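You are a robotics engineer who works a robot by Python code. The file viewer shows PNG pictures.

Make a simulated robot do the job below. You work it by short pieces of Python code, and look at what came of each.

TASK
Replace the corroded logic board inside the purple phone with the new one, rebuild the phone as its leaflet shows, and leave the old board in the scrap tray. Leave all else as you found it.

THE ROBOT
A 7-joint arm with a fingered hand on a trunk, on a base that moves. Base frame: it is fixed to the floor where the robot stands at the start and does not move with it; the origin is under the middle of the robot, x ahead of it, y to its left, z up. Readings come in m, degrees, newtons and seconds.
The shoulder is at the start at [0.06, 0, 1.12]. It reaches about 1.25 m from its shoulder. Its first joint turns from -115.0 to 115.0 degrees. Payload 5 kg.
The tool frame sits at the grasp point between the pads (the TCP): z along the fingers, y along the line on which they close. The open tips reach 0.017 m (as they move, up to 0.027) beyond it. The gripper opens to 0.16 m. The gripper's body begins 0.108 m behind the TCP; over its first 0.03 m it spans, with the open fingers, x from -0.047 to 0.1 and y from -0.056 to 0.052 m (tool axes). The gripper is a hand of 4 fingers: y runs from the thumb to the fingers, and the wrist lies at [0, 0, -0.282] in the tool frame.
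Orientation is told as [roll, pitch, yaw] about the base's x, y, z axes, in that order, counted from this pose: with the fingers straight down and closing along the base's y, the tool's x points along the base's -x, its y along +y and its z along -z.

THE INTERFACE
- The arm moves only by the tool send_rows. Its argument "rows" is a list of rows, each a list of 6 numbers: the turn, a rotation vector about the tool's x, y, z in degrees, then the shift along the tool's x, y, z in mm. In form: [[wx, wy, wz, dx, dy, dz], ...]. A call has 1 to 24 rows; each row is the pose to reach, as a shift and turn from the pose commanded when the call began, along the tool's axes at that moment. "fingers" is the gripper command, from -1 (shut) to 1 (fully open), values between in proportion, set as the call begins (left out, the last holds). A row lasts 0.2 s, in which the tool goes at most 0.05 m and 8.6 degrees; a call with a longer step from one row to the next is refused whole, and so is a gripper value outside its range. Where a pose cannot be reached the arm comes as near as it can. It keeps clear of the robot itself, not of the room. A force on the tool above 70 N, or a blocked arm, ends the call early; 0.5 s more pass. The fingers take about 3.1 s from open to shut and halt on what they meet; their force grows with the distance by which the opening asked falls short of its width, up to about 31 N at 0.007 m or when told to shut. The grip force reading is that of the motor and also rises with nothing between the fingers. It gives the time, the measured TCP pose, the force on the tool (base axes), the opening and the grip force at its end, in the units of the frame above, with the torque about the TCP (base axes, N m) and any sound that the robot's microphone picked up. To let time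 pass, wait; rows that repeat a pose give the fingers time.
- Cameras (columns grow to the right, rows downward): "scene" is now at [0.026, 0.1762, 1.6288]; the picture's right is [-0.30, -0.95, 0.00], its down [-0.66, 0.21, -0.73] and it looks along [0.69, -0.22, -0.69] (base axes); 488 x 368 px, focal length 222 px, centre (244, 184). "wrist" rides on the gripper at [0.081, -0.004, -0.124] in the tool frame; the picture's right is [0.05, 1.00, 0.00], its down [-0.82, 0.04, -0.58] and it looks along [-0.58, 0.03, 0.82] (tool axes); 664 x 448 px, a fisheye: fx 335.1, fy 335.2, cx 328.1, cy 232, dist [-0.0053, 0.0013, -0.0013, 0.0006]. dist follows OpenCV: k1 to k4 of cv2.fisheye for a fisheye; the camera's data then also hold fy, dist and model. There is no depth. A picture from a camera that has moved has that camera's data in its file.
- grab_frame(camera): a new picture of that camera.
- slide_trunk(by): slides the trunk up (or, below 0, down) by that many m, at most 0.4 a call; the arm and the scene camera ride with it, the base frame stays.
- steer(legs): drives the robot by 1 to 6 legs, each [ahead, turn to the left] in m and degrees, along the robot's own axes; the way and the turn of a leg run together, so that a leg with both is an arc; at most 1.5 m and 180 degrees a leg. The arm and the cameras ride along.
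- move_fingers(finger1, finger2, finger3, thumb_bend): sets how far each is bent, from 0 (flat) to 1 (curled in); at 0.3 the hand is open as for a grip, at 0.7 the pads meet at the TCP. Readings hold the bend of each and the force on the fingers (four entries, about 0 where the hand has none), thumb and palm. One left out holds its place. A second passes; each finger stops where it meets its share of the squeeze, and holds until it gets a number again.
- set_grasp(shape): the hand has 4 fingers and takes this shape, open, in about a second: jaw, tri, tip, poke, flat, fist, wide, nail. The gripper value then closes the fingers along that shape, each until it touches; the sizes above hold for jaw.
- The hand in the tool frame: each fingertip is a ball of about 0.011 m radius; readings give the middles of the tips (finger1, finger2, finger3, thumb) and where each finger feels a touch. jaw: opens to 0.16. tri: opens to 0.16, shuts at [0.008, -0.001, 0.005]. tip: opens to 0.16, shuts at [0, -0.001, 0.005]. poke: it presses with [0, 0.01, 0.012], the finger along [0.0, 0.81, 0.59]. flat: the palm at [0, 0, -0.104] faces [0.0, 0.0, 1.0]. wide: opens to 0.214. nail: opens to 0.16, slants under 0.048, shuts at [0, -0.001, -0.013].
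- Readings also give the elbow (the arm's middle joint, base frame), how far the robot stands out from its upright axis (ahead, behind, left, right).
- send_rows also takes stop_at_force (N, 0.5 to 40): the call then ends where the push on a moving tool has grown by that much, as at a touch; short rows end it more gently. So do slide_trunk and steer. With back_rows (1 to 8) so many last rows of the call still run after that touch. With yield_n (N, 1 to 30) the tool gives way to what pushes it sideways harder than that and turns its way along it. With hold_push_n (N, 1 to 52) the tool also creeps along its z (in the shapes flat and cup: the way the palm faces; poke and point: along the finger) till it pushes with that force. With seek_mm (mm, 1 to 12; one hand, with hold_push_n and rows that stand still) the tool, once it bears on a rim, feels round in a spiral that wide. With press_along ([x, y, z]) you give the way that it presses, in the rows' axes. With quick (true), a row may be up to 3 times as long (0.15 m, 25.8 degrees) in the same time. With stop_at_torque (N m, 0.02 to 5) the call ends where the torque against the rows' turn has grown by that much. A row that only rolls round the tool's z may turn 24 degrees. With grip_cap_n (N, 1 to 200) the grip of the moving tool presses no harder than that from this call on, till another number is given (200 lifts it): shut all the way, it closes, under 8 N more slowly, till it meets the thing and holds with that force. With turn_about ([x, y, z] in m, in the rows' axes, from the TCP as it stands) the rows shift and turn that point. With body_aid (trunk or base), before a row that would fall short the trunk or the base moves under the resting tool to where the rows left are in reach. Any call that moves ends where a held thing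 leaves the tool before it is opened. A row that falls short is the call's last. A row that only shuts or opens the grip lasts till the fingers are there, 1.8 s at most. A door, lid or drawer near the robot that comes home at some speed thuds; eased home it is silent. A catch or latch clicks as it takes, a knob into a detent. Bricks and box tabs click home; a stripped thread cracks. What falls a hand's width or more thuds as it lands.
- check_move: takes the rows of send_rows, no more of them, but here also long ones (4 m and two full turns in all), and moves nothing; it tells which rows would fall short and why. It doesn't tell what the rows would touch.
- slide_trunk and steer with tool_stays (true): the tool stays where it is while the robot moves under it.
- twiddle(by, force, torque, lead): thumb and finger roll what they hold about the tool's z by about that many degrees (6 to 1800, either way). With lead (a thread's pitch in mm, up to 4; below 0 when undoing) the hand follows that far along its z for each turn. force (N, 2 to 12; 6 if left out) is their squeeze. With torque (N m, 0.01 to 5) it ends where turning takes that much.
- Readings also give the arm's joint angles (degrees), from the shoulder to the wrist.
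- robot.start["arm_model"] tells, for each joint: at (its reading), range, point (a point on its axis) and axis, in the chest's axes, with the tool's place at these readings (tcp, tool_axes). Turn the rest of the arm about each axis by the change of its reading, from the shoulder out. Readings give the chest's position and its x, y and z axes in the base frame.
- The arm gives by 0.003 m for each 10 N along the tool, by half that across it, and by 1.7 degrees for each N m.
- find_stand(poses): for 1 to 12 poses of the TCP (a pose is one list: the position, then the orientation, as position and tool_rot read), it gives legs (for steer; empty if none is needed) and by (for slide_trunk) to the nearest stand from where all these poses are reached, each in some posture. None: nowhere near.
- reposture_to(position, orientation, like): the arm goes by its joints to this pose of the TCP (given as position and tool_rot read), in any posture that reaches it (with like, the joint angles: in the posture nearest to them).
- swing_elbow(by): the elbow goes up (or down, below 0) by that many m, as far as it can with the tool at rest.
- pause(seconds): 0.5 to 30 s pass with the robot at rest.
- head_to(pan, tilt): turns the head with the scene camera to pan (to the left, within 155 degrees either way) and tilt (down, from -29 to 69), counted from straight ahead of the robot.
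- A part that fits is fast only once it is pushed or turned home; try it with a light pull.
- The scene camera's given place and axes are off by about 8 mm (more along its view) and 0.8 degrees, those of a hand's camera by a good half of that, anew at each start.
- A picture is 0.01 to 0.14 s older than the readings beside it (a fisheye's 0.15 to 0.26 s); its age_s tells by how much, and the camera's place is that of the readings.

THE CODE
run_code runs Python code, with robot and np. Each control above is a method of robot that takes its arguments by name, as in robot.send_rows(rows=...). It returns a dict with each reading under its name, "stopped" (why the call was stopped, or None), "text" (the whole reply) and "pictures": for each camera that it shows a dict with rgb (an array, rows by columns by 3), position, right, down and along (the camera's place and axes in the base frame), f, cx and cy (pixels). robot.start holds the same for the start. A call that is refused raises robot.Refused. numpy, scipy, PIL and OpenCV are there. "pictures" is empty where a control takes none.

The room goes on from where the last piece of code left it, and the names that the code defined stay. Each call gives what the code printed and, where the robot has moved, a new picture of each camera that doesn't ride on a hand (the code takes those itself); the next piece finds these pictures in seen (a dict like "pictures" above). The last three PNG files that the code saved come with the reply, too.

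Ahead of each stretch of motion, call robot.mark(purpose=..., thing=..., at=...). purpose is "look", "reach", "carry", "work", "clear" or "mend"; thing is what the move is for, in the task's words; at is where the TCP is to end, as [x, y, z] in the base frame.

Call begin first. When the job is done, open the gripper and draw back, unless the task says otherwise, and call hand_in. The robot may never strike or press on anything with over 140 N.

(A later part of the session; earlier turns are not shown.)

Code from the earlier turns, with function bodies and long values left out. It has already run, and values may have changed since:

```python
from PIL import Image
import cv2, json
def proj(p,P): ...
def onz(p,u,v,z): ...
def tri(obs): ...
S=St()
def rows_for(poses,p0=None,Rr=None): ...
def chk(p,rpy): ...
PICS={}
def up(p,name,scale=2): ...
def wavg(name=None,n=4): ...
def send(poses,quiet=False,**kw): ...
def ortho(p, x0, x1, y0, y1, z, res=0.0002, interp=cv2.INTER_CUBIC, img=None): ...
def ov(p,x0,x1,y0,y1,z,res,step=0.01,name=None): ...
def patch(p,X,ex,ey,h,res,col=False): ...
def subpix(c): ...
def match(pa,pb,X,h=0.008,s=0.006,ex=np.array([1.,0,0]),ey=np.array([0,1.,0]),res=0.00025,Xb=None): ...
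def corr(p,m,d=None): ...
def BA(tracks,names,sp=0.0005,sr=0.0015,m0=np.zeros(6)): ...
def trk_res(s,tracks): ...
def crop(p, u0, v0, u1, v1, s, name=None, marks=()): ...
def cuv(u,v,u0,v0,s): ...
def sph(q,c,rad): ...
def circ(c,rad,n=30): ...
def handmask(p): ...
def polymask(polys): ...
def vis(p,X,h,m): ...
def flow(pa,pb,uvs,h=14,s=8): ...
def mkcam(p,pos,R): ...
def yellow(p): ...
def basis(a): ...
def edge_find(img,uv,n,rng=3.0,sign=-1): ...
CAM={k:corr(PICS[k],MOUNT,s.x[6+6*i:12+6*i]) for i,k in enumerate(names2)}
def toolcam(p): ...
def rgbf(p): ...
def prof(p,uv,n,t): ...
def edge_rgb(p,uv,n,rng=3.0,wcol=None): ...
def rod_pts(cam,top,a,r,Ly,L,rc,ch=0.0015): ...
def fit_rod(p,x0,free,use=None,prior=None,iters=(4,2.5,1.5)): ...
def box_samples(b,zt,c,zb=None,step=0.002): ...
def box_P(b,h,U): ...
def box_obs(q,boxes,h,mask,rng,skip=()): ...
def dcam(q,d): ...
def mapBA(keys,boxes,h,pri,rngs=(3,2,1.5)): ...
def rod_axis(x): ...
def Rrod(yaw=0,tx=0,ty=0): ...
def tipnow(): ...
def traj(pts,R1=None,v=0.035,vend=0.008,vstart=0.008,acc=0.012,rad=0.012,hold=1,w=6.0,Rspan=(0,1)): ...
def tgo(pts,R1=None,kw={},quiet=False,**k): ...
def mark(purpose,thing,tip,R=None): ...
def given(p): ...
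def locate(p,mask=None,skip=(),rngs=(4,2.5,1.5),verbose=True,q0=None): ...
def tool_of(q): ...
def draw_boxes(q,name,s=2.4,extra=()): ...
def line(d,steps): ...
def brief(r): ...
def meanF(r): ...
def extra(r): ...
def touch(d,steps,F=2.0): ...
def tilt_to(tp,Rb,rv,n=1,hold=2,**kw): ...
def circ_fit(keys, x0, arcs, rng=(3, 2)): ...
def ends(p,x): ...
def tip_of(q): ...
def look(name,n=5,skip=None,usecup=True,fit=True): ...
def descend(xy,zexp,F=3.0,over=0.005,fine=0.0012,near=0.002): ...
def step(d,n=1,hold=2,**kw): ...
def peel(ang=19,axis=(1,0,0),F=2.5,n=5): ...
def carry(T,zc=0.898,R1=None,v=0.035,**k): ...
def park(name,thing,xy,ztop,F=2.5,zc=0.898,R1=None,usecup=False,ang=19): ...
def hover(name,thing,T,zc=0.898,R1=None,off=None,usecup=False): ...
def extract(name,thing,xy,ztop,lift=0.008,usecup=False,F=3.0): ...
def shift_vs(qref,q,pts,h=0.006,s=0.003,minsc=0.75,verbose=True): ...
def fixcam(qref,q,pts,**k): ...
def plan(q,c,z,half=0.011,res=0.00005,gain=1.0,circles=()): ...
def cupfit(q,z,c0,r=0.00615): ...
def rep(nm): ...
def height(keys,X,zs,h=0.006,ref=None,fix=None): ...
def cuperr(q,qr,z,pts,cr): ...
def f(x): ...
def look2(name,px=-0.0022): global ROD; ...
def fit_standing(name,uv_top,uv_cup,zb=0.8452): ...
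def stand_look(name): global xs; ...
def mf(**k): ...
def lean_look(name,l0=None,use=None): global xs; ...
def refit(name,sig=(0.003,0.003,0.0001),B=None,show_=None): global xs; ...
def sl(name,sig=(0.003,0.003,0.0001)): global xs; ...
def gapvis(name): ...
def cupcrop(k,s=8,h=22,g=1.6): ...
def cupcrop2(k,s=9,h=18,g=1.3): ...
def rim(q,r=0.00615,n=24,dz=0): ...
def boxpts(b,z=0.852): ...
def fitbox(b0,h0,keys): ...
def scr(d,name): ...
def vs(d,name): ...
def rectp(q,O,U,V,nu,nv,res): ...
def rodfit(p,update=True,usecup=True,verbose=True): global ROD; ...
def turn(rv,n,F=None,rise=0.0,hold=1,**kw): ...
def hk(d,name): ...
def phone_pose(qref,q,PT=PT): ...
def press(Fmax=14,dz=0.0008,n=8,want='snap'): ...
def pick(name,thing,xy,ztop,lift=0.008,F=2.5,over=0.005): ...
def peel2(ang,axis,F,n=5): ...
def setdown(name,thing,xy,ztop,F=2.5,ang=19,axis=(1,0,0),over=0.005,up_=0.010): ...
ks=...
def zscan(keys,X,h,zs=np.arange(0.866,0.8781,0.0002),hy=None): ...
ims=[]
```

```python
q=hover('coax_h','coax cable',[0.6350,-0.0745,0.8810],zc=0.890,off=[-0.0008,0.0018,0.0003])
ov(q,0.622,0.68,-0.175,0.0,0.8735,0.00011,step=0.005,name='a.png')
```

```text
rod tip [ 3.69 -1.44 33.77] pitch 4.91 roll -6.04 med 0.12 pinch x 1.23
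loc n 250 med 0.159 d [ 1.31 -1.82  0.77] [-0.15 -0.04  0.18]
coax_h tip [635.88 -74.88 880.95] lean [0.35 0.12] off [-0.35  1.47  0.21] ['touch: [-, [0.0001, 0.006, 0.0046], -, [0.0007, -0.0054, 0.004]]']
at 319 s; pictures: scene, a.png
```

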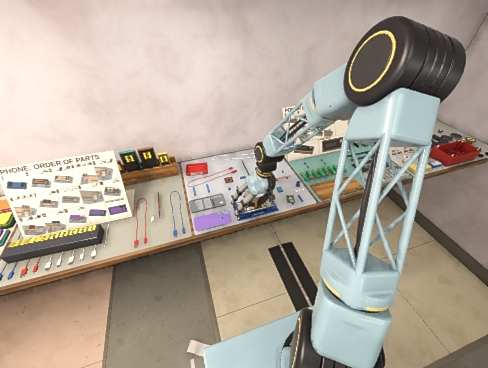

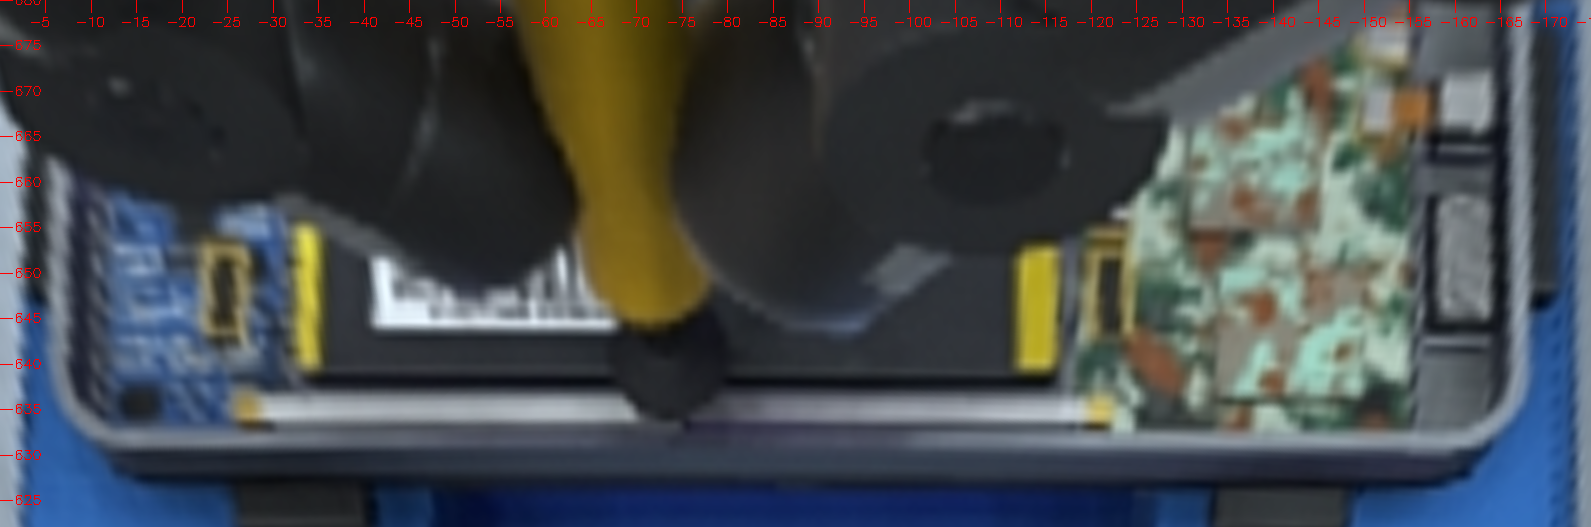

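```python
r=pick('coax','coax cable',(0.6356,-0.0740),0.8738,lift=0.009,F=3.0)
ov(CAM['coax_o'],0.622,0.68,-0.175,0.0,0.8735,0.00011,step=0.005,name='b.png')
```

```text
descend: stopped in row 6:  of 8 tip [636.  -75.5 871.9] F [-0.3, 0.4, 0.2] 31.0 []
rod tip [ 3.88 -1.46 33.79] pitch 5.23 roll -6.14 med 0.10 pinch x 1.25
loc n 265 med 0.151 d [-0.11 -1.78  0.41] [-0.05 -0.14  0.34]
coax_c tip [635.57 -74.68 873.53] lean [0.12 0.09] off [-0.21  0.8   1.7 ] ['touch: [-, [0.0001, 0.006, 0.0044], -, [-0.0005, -0.0065, 0.0047]]']
lift F [ 0.2 -0.2 -0.5] []
rod tip [ 3.78 -1.53 33.76] pitch 5.04 roll -6.16 med 0.10 pinch x 1.24
loc n 253 med 0.171 d [-0.37 -3.    1.17] [-0.01 -0.24  0.26]
coax_o tip [635.06 -74.49 882.02] lean [0.35 0.04] off [-0.81  1.07  1.16] ['touch: [-, [0.0002, 0.0064, 0.0049], -, [-0.0003, -0.0062, 0.0043]]']
at 322 s; pictures: scene, a.png, b.png
```

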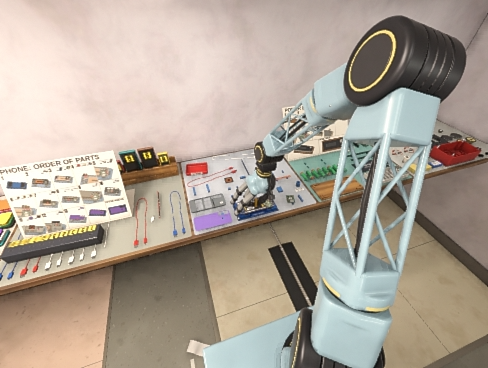

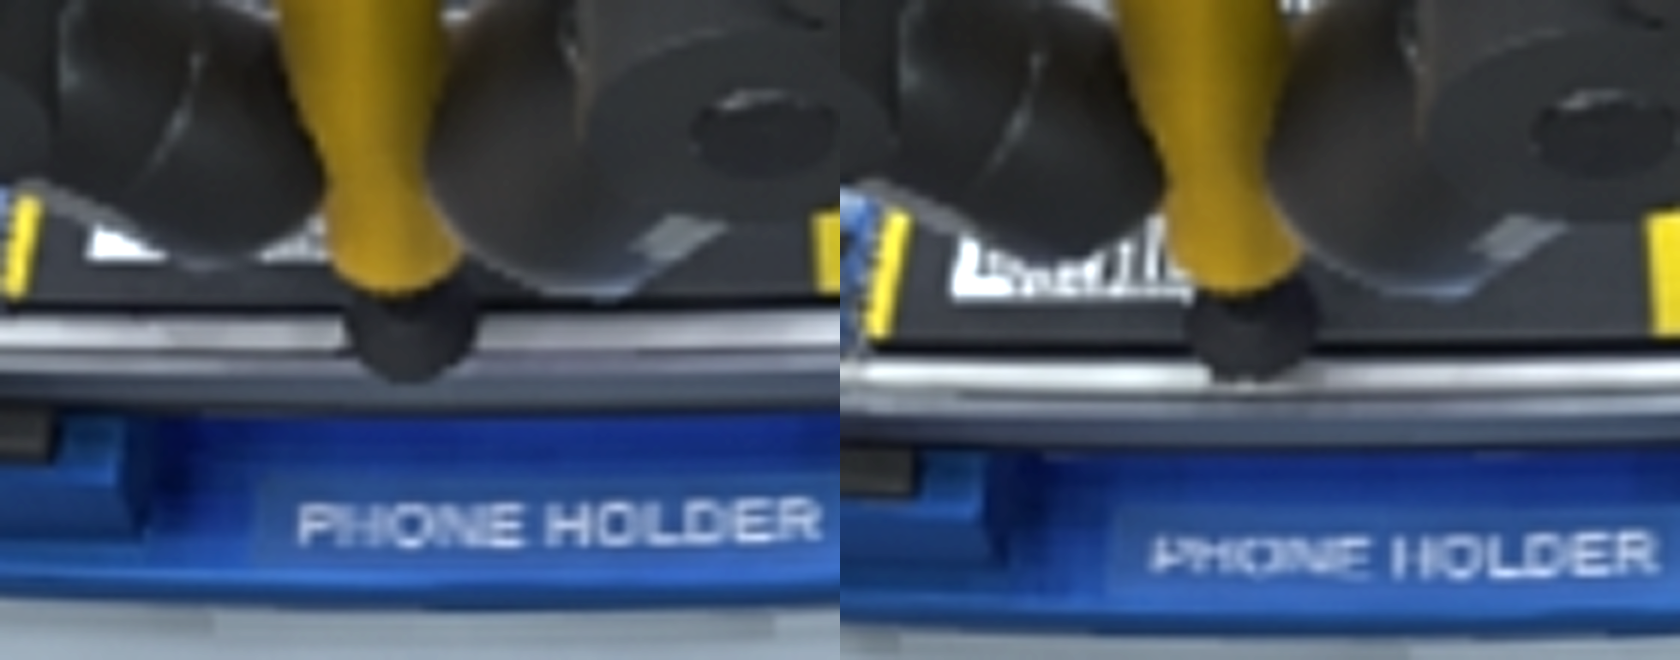

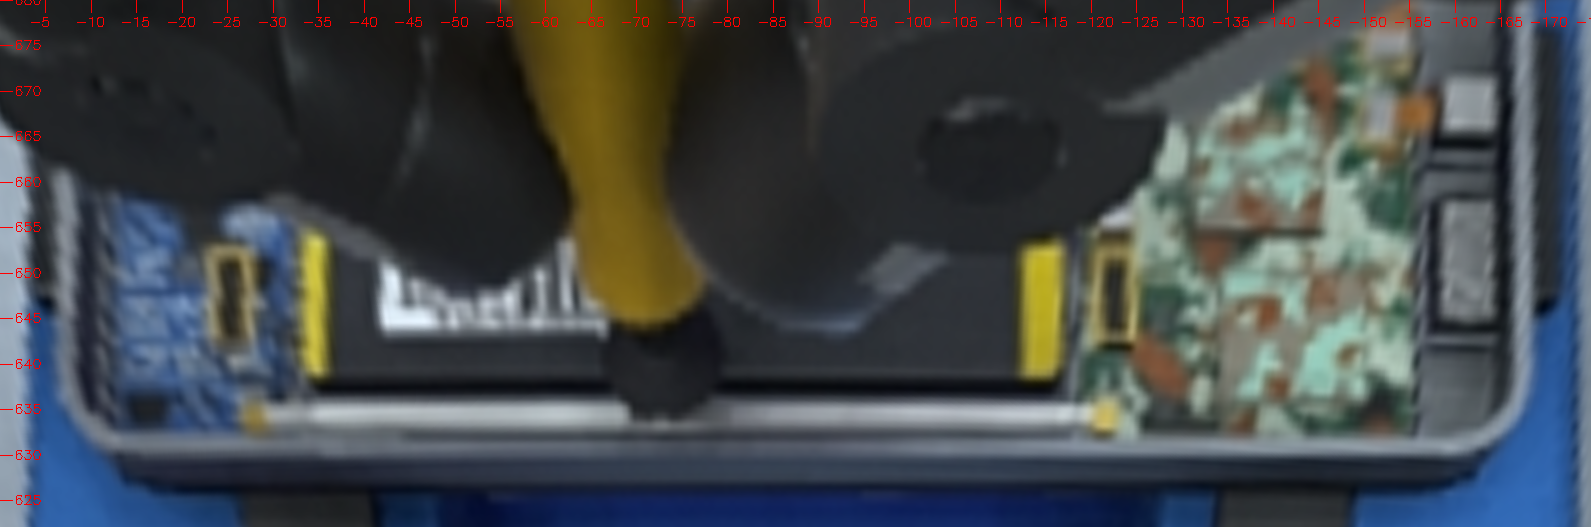

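```python
R1=Rrod(0,0,6); mark('mend','coax cable',[0.636,-0.074,0.8738],R1)
tgo([np.array([0.6360,-0.0742,0.8775])-S.off],R1,quiet=True,hold=0)
r=descend((0.6360,-0.0742),0.8738,F=5.0,over=0.005); r=step([0,0,-0.0015],1,2)
q=look('coax_c',usecup=False); a=crop(q,270,210,410,320,6)
ps_=line([0,0,0.009],[1,1,1,1,1.5,2]); r=send(ps_+[ps_[-1]]*2,quiet=True); print('lift F',np.round(meanF(r),1),extra(r))
q=look('coax_o',usecup=False); b=crop(q,270,210,410,320,6)
Image.fromarray(np.clip(np.hstack([a,b])*1.3,0,255).astype(np.uint8)).save('a.png')
```

```text
descend: stopped in row 7:  of 7 tip [636.8 -75.3 871.7] F [-0.7, 0.2, 1.6] 31.2 []
tip [636.8 -75.3 870.2] F [-0.28 -0.01  5.3 ] Tq [0.02, -0.01, 0.0] grip 30.8 []
rod tip [ 4.12 -1.5  33.76] pitch 6.08 roll -6.20 med 0.18 pinch x 1.07
loc n 269 med 0.165 d [-0.57 -1.9   1.46] [ 0.02 -0.13  0.23]
coax_c tip [636.46 -73.57 872.95] lean [-6.91  0.07] off [-0.    1.68  2.7 ] ['touch: [-, [0.0, 0.006, 0.0058], -, [-0.0002, -0.0065, 0.0039]]']
lift F [ 0.3 -0.4 -0.1] []
rod tip [ 3.85 -1.48 33.79] pitch 5.11 roll -6.14 med 0.16 pinch x 1.28
loc n 266 med 0.165 d [ 0.13 -2.45 -0.16] [-0.03 -0.14  0.27]
coax_o tip [636.23 -74.29 880.15] lean [-5.91  0.16] off [-0.51  0.93  0.93] ['touch: [-, [-0.0005, 0.005, 0.0051], -, [0.0005, -0.0062, 0.0044]]']
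at 327 s; pictures: scene, a.png
```

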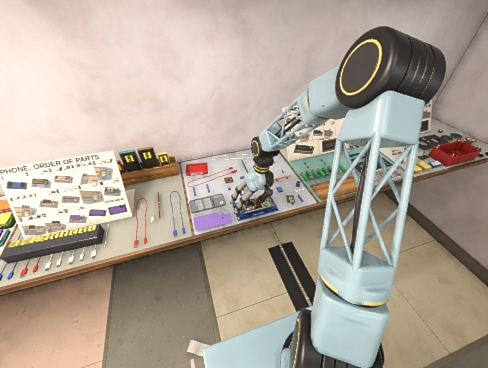

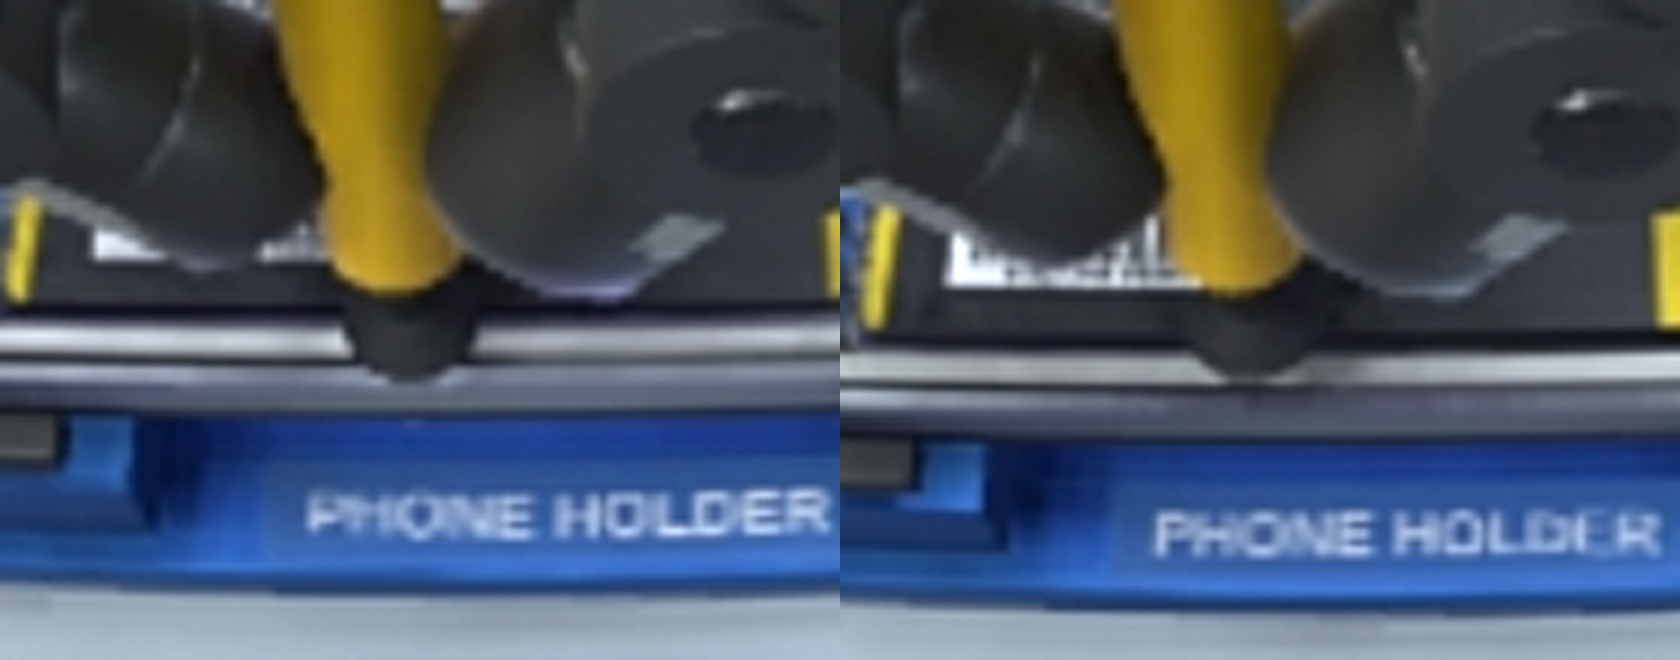

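```python
def xprof(k,y0,y1,z=0.8727,x0=0.626,x1=0.648,res=0.00005):
    q=CAM[k]; xs_=np.arange(x0,x1,res); ys=np.arange(y0,y1,0.0002); X,Y=np.meshgrid(xs_,ys); P=np.stack([X,Y,0*X+z],-1)
    uv=proj(q,P.reshape(-1,3)).reshape(*X.shape,2).astype(np.float32); im=cv2.remap(q['rgb'],uv[...,0],uv[...,1],cv2.INTER_CUBIC).astype(float)
    return xs_,im.mean(0)
rowsI=[]
for k in ['a1','a9','d1','e1','b1','e2','flex_h','flex_o','coax_h','coax_o']:
    q=CAM[k]; xs_,pr=xprof(k,-0.062,-0.044); g=pr.mean(1)
    # register on the label's near edge
    w=(xs_>0.6425)&(xs_<0.6462); d=np.gradient(cv2.GaussianBlur(g[:,None],(1,9),2)[:,0]); xe=xs_[w][d[w].argmax()]
    sh=int(round((xe-0.6442)/0.00005)); pr=np.roll(pr,-sh,0)
    im=np.repeat(np.repeat(pr[None],70,0),3,1); im=np.ascontiguousarray(np.clip(im*1.3,0,255).astype(np.uint8))
    sl_=(0.635-q['position'][0])/(q['position'][2]-0.8727); cv2.putText(im,'%s %.2f'%(k,sl_),(1130,40),cv2.FONT_HERSHEY_SIMPLEX,0.6,(255,0,0),2)
    rowsI.append((sl_,im))
rowsI.sort(key=lambda t:t[0]); im=np.vstack([r_[1] for r_ in rowsI])
for x in range(627,648): cv2.line(im,((x-626)*60,0),((x-626)*60,12),(255,0,0),1); cv2.putText(im,str(x),((x-626)*60-14,26),cv2.FONT_HERSHEY_SIMPLEX,0.45,(255,0,0),1)
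Image.fromarray(im).save('a.png')
```

```text
at 327 s; pictures: a.png
```

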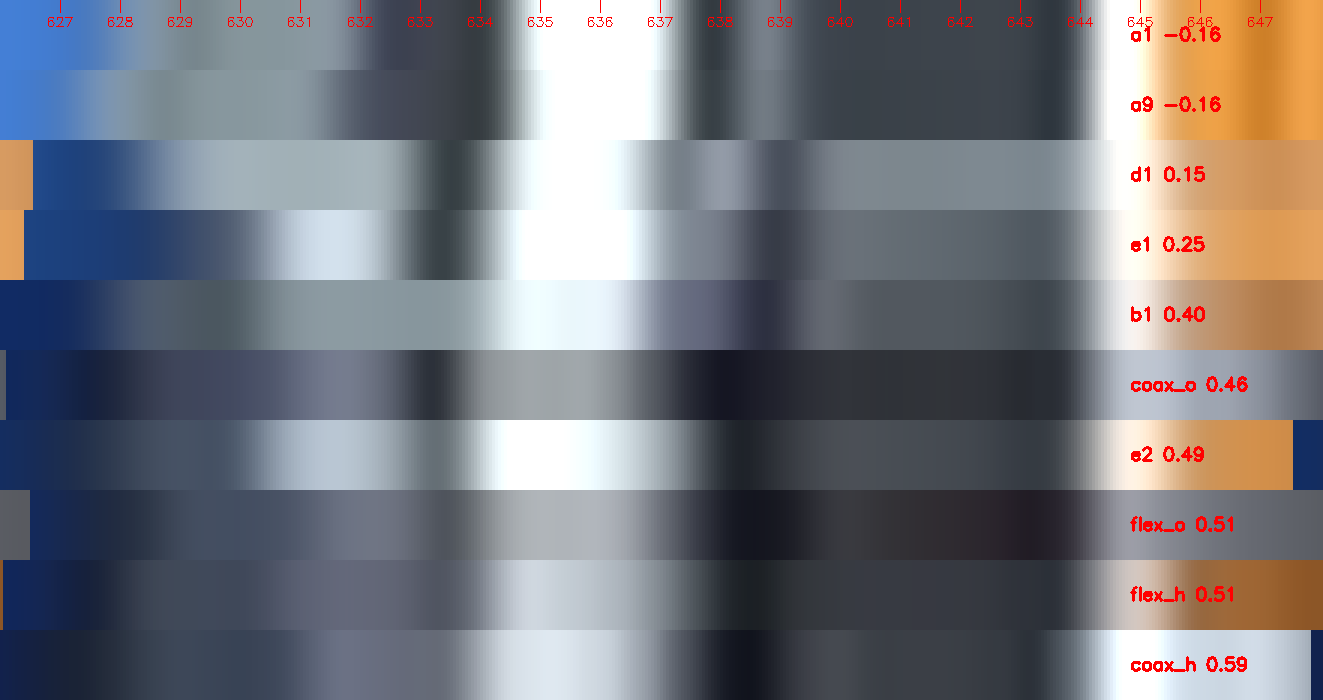

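```python
q=hover('bat_h','battery',[0.6688,-0.0755,0.8805],zc=0.882,off=[-0.0008,0.001,0.0008])
r=pick('bat','battery',(0.6688,-0.0755),0.8725,lift=0.012,F=3.0)
up(PICS['bat_o'],'b.png',2.2)
```

```text
rod tip [ 3.91 -1.37 33.79] pitch 5.22 roll -5.98 med 0.10 pinch x 1.28
loc n 201 med 0.161 d [ 0.25 -1.77 -0.4 ] [ 0.02 -0.18  0.35]
bat_h tip [669.59 -74.52 880.27] lean [-0.26  0.35] off [0.05 1.87 0.56] ['touch: [-, [0.0, 0.0065, 0.0052], -, [-0.0001, -0.0059, 0.0038]]']
descend: stopped in row 6:  of 8 tip [668.8 -77.4 871.5] F [0.4, 0.5, 0.3] 31.8 []
rod tip [ 3.91 -1.41 33.8 ] pitch 5.47 roll -5.99 med 0.18 pinch x 1.16
loc n 213 med 0.189 d [-0.53 -2.08 -0.64] [-0.03 -0.24  0.29]
bat_c tip [667.47 -75.9  872.47] lean [-0.41  0.33] off [-1.27  1.51  0.94] ['touch: [-, [0.0004, 0.0059, 0.0052], -, [0.0003, -0.0062, 0.005]]']
lift F [-0.1 -0.  -0.9] ['heard: pop']
rod tip [ 3.98 -1.25 33.83] pitch 5.26 roll -5.73 med 0.10 pinch x 1.33
loc n 202 med 0.148 d [-0.58 -3.45 -0.16] [ 0.01 -0.32  0.28]
bat_o tip [667.01 -76.62 884.06] lean [-0.15  0.61] off [-1.68  0.63  0.55] ['touch: [-, [0.0003, 0.0061, 0.0047], -, [0.0001, -0.0064, 0.0042]]']
at 332 s; pictures: scene, a.png, b.png
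```

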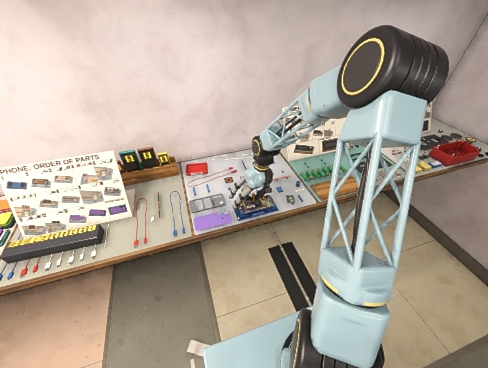

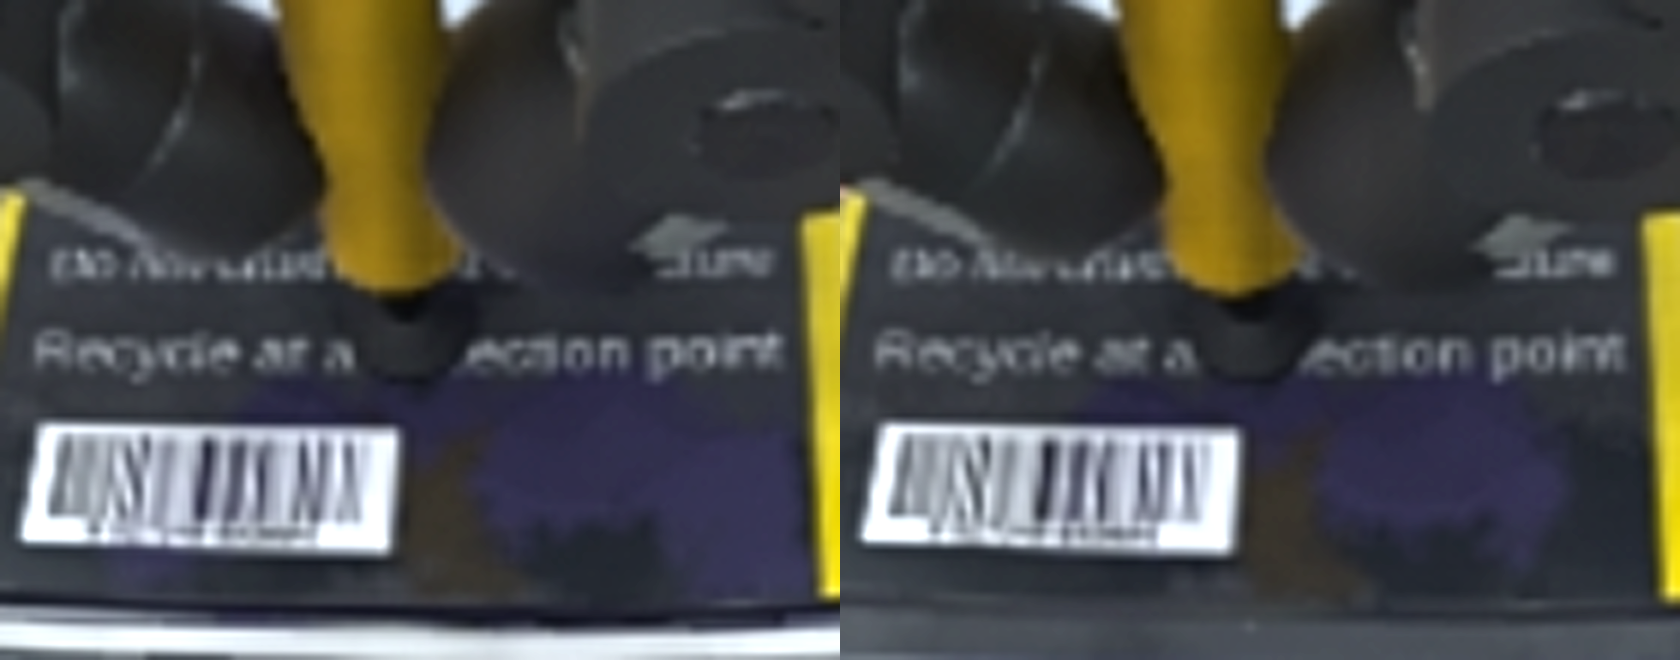

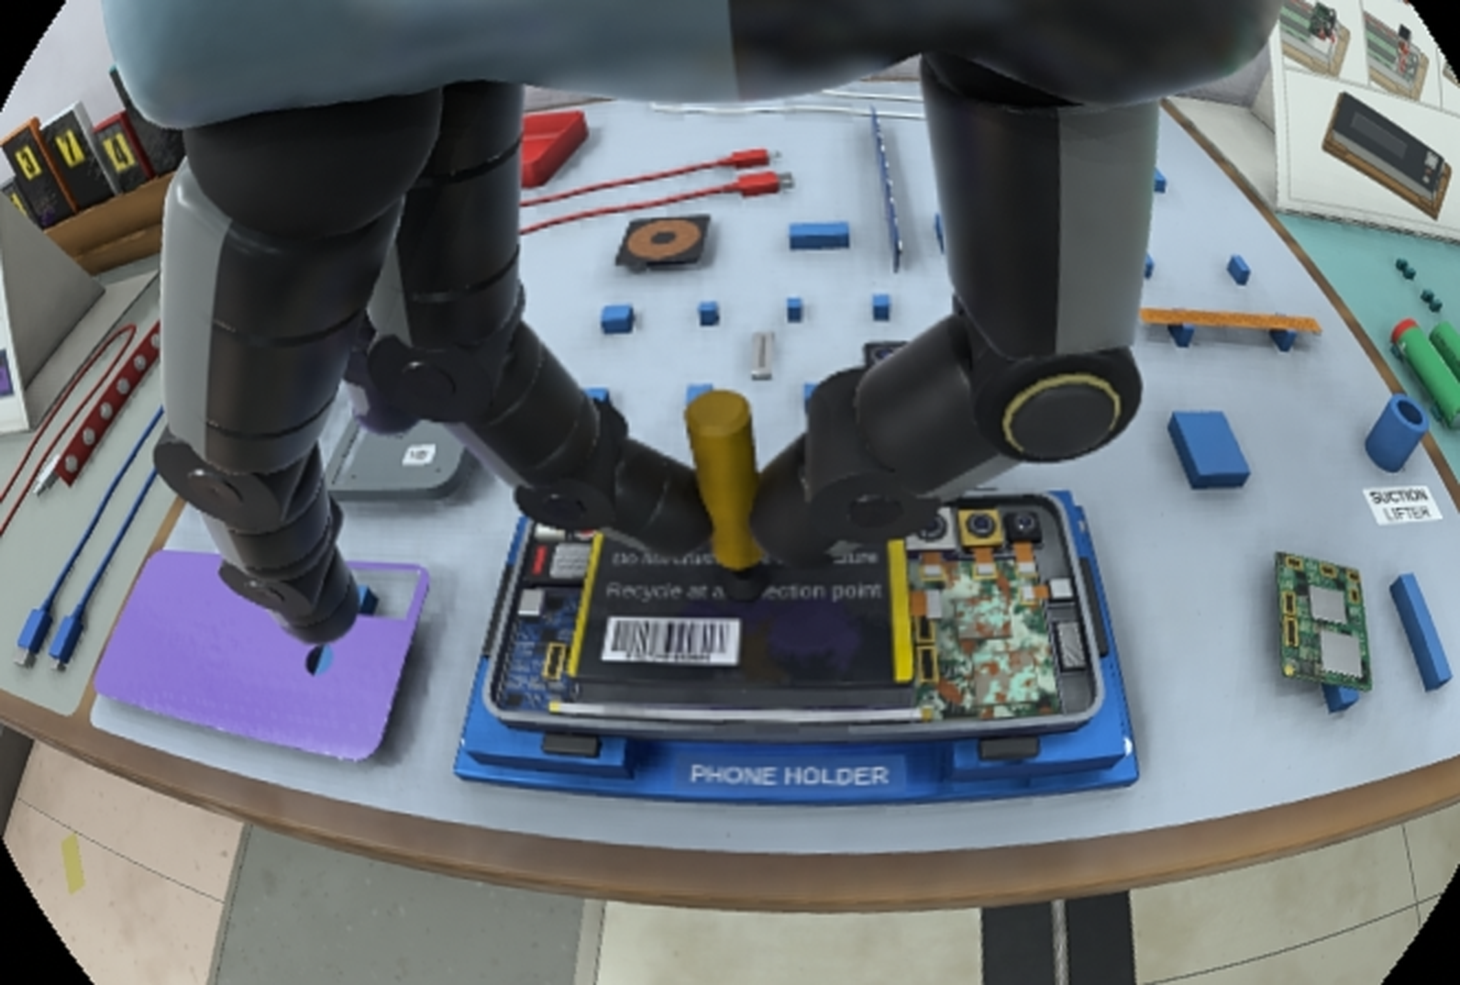

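```python
import inspect
print(list(CAM.keys()))
q=CAM['bat_o']
Image.fromarray(np.clip(up(q['rgb'],2)*1.0,0,255).astype(np.uint8)).save('a.png') if False else None
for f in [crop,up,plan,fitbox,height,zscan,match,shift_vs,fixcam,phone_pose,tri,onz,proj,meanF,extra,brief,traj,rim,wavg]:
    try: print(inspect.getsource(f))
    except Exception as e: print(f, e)
```

```text
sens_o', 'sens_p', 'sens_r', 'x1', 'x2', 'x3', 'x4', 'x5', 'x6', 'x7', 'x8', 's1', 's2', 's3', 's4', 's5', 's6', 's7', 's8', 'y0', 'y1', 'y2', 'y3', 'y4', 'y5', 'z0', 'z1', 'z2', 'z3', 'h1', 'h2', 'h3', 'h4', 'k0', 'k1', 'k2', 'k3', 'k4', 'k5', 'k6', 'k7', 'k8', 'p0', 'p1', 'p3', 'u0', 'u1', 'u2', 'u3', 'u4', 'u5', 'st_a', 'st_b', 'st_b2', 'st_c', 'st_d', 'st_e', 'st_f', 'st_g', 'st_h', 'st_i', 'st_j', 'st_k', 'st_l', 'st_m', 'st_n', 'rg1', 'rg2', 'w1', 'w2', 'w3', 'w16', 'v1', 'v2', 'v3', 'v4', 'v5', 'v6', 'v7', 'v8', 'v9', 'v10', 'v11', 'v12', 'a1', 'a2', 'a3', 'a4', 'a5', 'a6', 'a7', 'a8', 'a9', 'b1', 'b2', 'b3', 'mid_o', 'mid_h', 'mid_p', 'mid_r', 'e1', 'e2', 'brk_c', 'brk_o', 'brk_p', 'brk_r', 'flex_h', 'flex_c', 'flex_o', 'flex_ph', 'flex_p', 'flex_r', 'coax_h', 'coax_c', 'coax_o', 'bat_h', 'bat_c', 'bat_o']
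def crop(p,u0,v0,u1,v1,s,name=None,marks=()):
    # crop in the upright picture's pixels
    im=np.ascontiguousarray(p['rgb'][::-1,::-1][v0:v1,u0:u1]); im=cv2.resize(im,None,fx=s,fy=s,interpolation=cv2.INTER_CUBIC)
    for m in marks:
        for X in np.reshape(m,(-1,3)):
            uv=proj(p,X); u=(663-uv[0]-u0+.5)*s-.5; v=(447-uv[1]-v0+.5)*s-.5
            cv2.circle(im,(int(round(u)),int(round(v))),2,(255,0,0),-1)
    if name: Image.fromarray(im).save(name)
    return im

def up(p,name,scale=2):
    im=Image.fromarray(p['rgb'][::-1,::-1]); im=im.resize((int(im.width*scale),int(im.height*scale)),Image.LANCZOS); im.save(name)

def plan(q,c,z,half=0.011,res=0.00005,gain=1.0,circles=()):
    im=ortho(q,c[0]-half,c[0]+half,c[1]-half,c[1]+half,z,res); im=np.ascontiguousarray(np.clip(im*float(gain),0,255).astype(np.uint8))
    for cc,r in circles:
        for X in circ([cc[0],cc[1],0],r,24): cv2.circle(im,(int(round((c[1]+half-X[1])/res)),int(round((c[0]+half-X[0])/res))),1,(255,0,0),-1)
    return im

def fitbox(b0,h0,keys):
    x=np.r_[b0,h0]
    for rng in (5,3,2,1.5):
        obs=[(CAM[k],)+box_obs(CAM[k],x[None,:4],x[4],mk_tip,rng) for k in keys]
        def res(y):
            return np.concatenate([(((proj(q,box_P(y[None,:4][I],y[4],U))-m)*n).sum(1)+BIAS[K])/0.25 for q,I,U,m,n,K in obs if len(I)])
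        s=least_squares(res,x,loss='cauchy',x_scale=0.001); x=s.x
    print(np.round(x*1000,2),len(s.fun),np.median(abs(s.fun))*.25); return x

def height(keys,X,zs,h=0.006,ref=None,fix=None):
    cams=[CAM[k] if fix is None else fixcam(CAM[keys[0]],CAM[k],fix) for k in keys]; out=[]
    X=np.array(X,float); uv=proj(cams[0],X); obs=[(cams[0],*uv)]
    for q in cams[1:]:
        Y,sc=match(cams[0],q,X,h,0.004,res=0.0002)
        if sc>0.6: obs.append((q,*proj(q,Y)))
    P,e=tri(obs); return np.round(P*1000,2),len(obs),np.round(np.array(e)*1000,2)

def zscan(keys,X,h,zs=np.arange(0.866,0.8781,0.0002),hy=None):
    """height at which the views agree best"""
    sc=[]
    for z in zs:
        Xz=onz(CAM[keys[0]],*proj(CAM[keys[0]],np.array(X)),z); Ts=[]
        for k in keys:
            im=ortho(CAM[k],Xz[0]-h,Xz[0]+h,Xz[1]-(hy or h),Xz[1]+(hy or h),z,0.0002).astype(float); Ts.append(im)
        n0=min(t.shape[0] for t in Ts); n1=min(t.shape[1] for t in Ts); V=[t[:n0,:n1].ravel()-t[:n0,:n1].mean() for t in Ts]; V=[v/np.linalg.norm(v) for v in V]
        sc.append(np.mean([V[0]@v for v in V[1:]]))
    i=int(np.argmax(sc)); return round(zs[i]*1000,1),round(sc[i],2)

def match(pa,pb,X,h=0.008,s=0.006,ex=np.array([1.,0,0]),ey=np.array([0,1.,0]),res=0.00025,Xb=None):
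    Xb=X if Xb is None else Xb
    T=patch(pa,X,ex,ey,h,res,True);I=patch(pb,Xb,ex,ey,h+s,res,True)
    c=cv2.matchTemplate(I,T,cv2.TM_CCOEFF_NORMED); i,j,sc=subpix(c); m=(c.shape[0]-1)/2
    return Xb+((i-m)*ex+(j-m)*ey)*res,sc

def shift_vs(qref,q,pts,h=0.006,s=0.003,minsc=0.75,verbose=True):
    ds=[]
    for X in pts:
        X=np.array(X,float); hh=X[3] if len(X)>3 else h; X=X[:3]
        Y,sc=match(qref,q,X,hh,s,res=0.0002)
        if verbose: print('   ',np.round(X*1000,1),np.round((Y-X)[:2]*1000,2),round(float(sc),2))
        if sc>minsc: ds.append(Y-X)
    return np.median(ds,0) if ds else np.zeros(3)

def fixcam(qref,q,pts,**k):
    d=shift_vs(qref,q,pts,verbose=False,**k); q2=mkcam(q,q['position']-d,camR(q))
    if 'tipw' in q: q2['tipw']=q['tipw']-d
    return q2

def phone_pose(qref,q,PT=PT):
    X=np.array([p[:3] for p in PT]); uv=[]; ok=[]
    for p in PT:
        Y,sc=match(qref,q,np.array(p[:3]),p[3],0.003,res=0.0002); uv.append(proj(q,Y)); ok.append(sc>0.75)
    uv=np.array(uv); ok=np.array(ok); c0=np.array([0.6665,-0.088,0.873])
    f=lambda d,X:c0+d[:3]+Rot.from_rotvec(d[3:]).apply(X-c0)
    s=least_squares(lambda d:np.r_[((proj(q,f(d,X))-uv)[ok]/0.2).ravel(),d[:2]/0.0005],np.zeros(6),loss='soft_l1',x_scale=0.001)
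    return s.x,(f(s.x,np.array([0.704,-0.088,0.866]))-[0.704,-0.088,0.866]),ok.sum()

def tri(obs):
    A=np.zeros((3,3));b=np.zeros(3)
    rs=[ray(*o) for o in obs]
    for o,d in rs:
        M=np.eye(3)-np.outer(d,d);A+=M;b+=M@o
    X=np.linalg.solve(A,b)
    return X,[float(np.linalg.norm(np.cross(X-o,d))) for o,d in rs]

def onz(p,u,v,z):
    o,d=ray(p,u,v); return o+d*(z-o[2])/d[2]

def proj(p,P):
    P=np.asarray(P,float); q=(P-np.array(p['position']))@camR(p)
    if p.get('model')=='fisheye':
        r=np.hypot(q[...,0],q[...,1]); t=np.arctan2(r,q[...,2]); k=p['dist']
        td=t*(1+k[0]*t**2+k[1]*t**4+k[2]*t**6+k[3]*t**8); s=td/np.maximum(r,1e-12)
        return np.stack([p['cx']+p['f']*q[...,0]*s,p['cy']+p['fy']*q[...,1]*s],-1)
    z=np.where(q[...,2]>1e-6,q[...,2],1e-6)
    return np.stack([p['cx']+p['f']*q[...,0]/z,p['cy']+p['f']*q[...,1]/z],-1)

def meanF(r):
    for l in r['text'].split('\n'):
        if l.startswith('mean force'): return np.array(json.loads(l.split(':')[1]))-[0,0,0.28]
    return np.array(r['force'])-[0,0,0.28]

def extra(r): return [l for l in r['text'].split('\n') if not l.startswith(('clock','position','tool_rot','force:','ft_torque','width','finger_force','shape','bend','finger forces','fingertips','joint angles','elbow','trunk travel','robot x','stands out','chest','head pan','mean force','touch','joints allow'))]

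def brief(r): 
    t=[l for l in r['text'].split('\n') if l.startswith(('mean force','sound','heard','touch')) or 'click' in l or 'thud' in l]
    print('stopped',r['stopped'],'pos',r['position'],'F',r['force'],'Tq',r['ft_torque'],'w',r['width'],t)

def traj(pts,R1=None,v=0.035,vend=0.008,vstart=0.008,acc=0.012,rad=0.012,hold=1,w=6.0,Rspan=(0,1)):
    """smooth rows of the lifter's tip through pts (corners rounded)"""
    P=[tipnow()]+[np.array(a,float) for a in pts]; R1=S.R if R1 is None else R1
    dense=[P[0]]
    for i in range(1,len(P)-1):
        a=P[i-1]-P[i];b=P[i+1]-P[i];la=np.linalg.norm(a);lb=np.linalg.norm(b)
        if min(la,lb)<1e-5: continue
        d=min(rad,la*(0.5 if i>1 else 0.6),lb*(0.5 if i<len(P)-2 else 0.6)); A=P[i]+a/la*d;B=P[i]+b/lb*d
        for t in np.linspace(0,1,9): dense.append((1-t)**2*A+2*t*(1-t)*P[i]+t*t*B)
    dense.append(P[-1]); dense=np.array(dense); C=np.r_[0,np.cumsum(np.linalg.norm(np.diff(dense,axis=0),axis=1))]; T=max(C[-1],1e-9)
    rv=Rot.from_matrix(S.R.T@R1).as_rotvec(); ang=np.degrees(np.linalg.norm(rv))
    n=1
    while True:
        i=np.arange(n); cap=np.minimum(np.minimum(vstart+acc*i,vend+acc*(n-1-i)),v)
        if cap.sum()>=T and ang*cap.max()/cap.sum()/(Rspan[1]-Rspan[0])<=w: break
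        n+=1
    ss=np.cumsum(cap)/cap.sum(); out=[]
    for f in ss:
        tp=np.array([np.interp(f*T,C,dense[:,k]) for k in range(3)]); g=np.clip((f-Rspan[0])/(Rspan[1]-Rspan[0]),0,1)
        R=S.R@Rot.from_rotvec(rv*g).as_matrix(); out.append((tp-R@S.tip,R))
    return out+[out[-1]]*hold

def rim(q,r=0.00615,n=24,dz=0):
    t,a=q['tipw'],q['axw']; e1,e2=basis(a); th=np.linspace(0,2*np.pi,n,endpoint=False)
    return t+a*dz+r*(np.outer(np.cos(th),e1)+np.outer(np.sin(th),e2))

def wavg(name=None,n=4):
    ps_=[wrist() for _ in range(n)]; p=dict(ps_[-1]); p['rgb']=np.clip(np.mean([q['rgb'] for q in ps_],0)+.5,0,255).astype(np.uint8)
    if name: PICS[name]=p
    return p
at 332 s; pictures: none, as the robot has not moved
```

```python
q=CAM['bat_o']; up(q,'a.png',2)
q=CAM['mid_r']; up(q,'b.png',2)
ov(q,0.74,0.92,0.04,0.22,0.8522,0.0002,name='c.png');
```

```text
at 332 s; pictures: a.png, b.png, c.png
```

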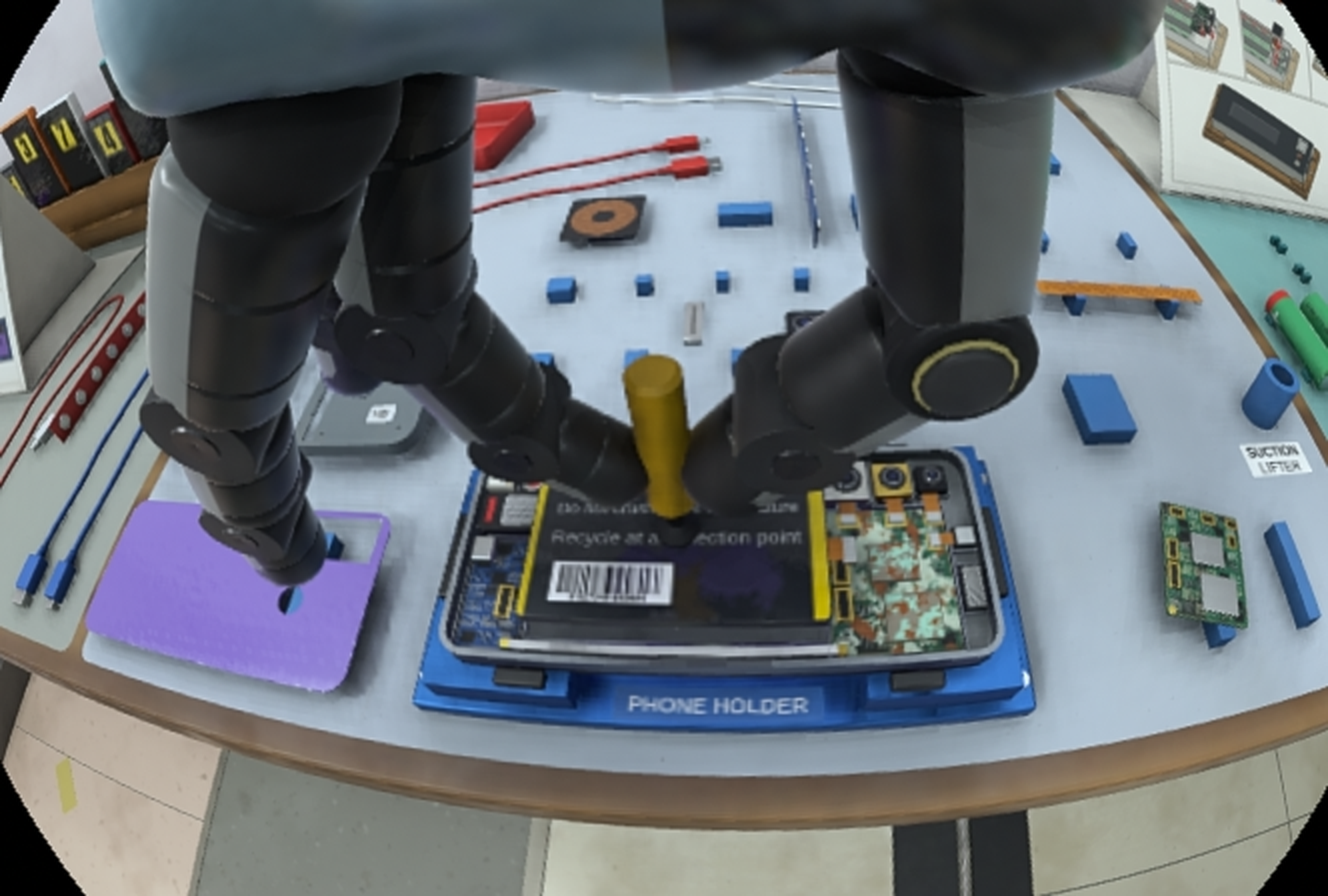

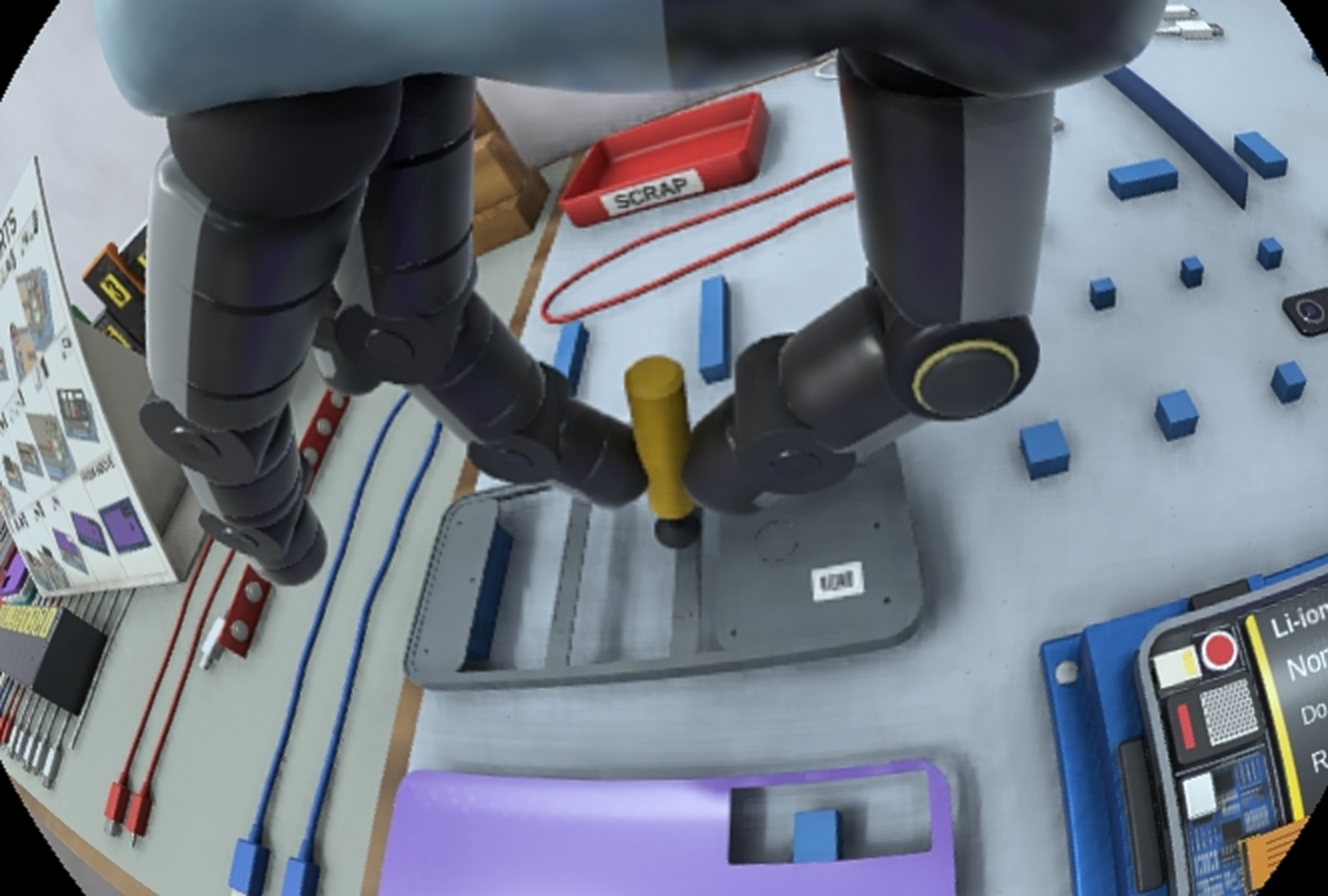

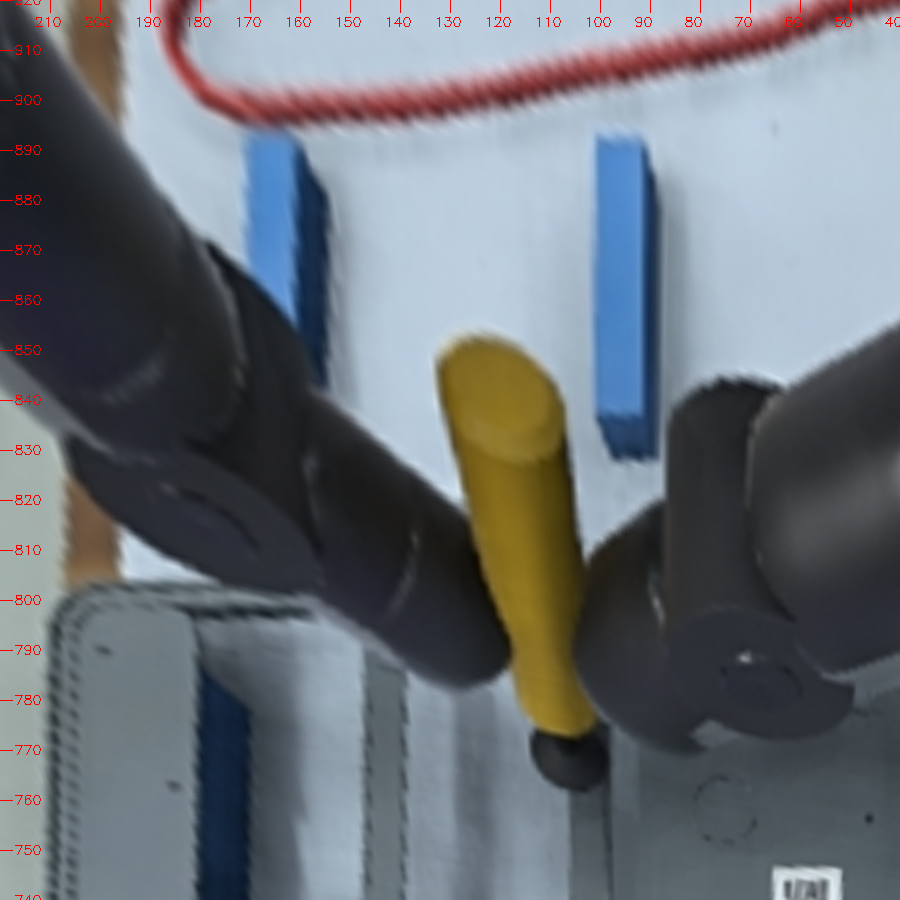

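```python
R1=Rrod()
T=np.array([0.8635,0.1315,0.868])
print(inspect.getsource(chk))
S.off=np.array([-0.0018,0.0008,0.0018])
print(chk([(T-S.off-R1@S.tip,R1),(T-S.off-[0,0,0.015]-R1@S.tip,R1)]))
```

```text
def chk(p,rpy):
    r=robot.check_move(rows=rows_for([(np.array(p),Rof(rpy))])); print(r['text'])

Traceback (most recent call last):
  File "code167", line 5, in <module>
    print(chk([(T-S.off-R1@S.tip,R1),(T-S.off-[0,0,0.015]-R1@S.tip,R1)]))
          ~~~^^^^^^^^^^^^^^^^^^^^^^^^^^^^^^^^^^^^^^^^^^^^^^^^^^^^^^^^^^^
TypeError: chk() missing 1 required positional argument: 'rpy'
at 332 s; pictures: none, as the robot has not moved
```

```python
def chkt(T,R=None):
    R=Rrod() if R is None else R
    r=robot.check_move(rows=rows_for([(np.array(T)-S.off-R@S.tip,R)])); print(np.round(T,3),r['text'][:400].replace('\n',' | '))
chkt(T); chkt(T-[0,0,0.014]); chkt(T+[0,0,0.03]); chkt(T-[0,0,0.014],Rrod(0,19,0))
print(S.last['text'])
```

```text
[0.864 0.132 0.868] every row is in reach | fingertips at the last pose, as now bent (base frame): [[0.836, 0.226, 0.902], [0.867, 0.145, 0.894], [0.896, 0.225, 0.907], [0.867, 0.117, 0.894]]
[0.864 0.132 0.854] every row is in reach | fingertips at the last pose, as now bent (base frame): [[0.836, 0.226, 0.888], [0.867, 0.145, 0.88], [0.896, 0.225, 0.893], [0.867, 0.117, 0.88]]
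[0.864 0.132 0.898] every row is in reach | fingertips at the last pose, as now bent (base frame): [[0.837, 0.226, 0.932], [0.867, 0.145, 0.924], [0.896, 0.225, 0.937], [0.867, 0.117, 0.924]]
[0.864 0.132 0.854] every row is in reach | fingertips at the last pose, as now bent (base frame): [[0.836, 0.209, 0.916], [0.867, 0.135, 0.882], [0.896, 0.206, 0.92], [0.866, 0.108, 0.873]]
clock: 331.7
position: [0.6686, -0.0766, 0.9168]
tool_rot: [6.3, -4.9, -0.2]
force: [-0.4, -0.4, -0.8]
mean force: [-0.07, -0.05, -0.62]
ft_torque: [-0.03, 0.03, 0.0]
width: 0.0078
finger_force: 31.1
shape: tip
bend: [0.27, 0.69, 0.27, 0.68]
finger forces: [0.0, 28.3, 0.1, 0.0, 28.4, 0.0]
fingertips: [[0.0297, 0.0935, 0.0037], [-0.0003, 0.0129, 0.0065], [-0.0298, 0.094, 0.0045], [-0.0007, -0.0149, 0.0029]]
touch: [-, [0.0003, 0.0061, 0.0047], -, [0.0001, -0.0064, 0.0042]]
joint angles: [36.1, 32.9, 32.1, 113.4, -17.3, 35.1, -85.0]
elbow: [0.3182, -0.159, 1.5189]
joints allow a turn about the tool's z of: [330.0, -130.0]
trunk travel left (down, up): [-0.475, 0.515]
robot x, y, heading: [0.0019, 0.0004, -0.1]
stands out: [0.711, 0.31, 0.35, 0.35]
chest position: [0.0016, 0.0012, 1.1207]
chest axes: [[1.0, 0.0, -0.0001], [0.0, 1.0, -0.0001], [0.0001, 0.0001, 1.0]]
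head pan, tilt: [-17.7, 43.5]
heard: pop
at 332 s; pictures: scene
```

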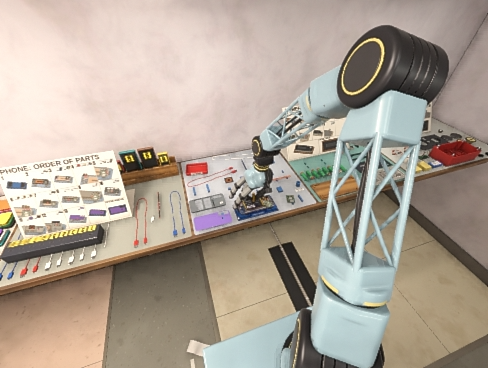

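```python
mark('carry','battery',[0.8635,0.1315,0.857])
r=carry(T,0.897,R1,hold=2); print(meanF(r),extra(r))
q=look('bat_ph',usecup=False); up(q,'a.png',2)
ov(q,0.81,0.92,0.07,0.19,0.8522,0.00015,name='b.png');
```

```text
[ 0.06 -0.03 -1.07] []
rod tip [ 3.83 -1.34 33.8 ] pitch 5.13 roll -5.74 med 0.13 pinch x 1.26
loc n 115 med 0.133 d [-2.59 -1.31  1.95] [-0.04 -0.08  0.12]
bat_ph tip [862.36 132.64 866.87] lean [0.1  0.08] off [-3.07  2.03  0.64] ['touch: [-, [-0.0002, 0.0054, 0.0043], -, [-0.0003, -0.0059, 0.0042]]']
at 335 s; pictures: scene, a.png, b.png
```

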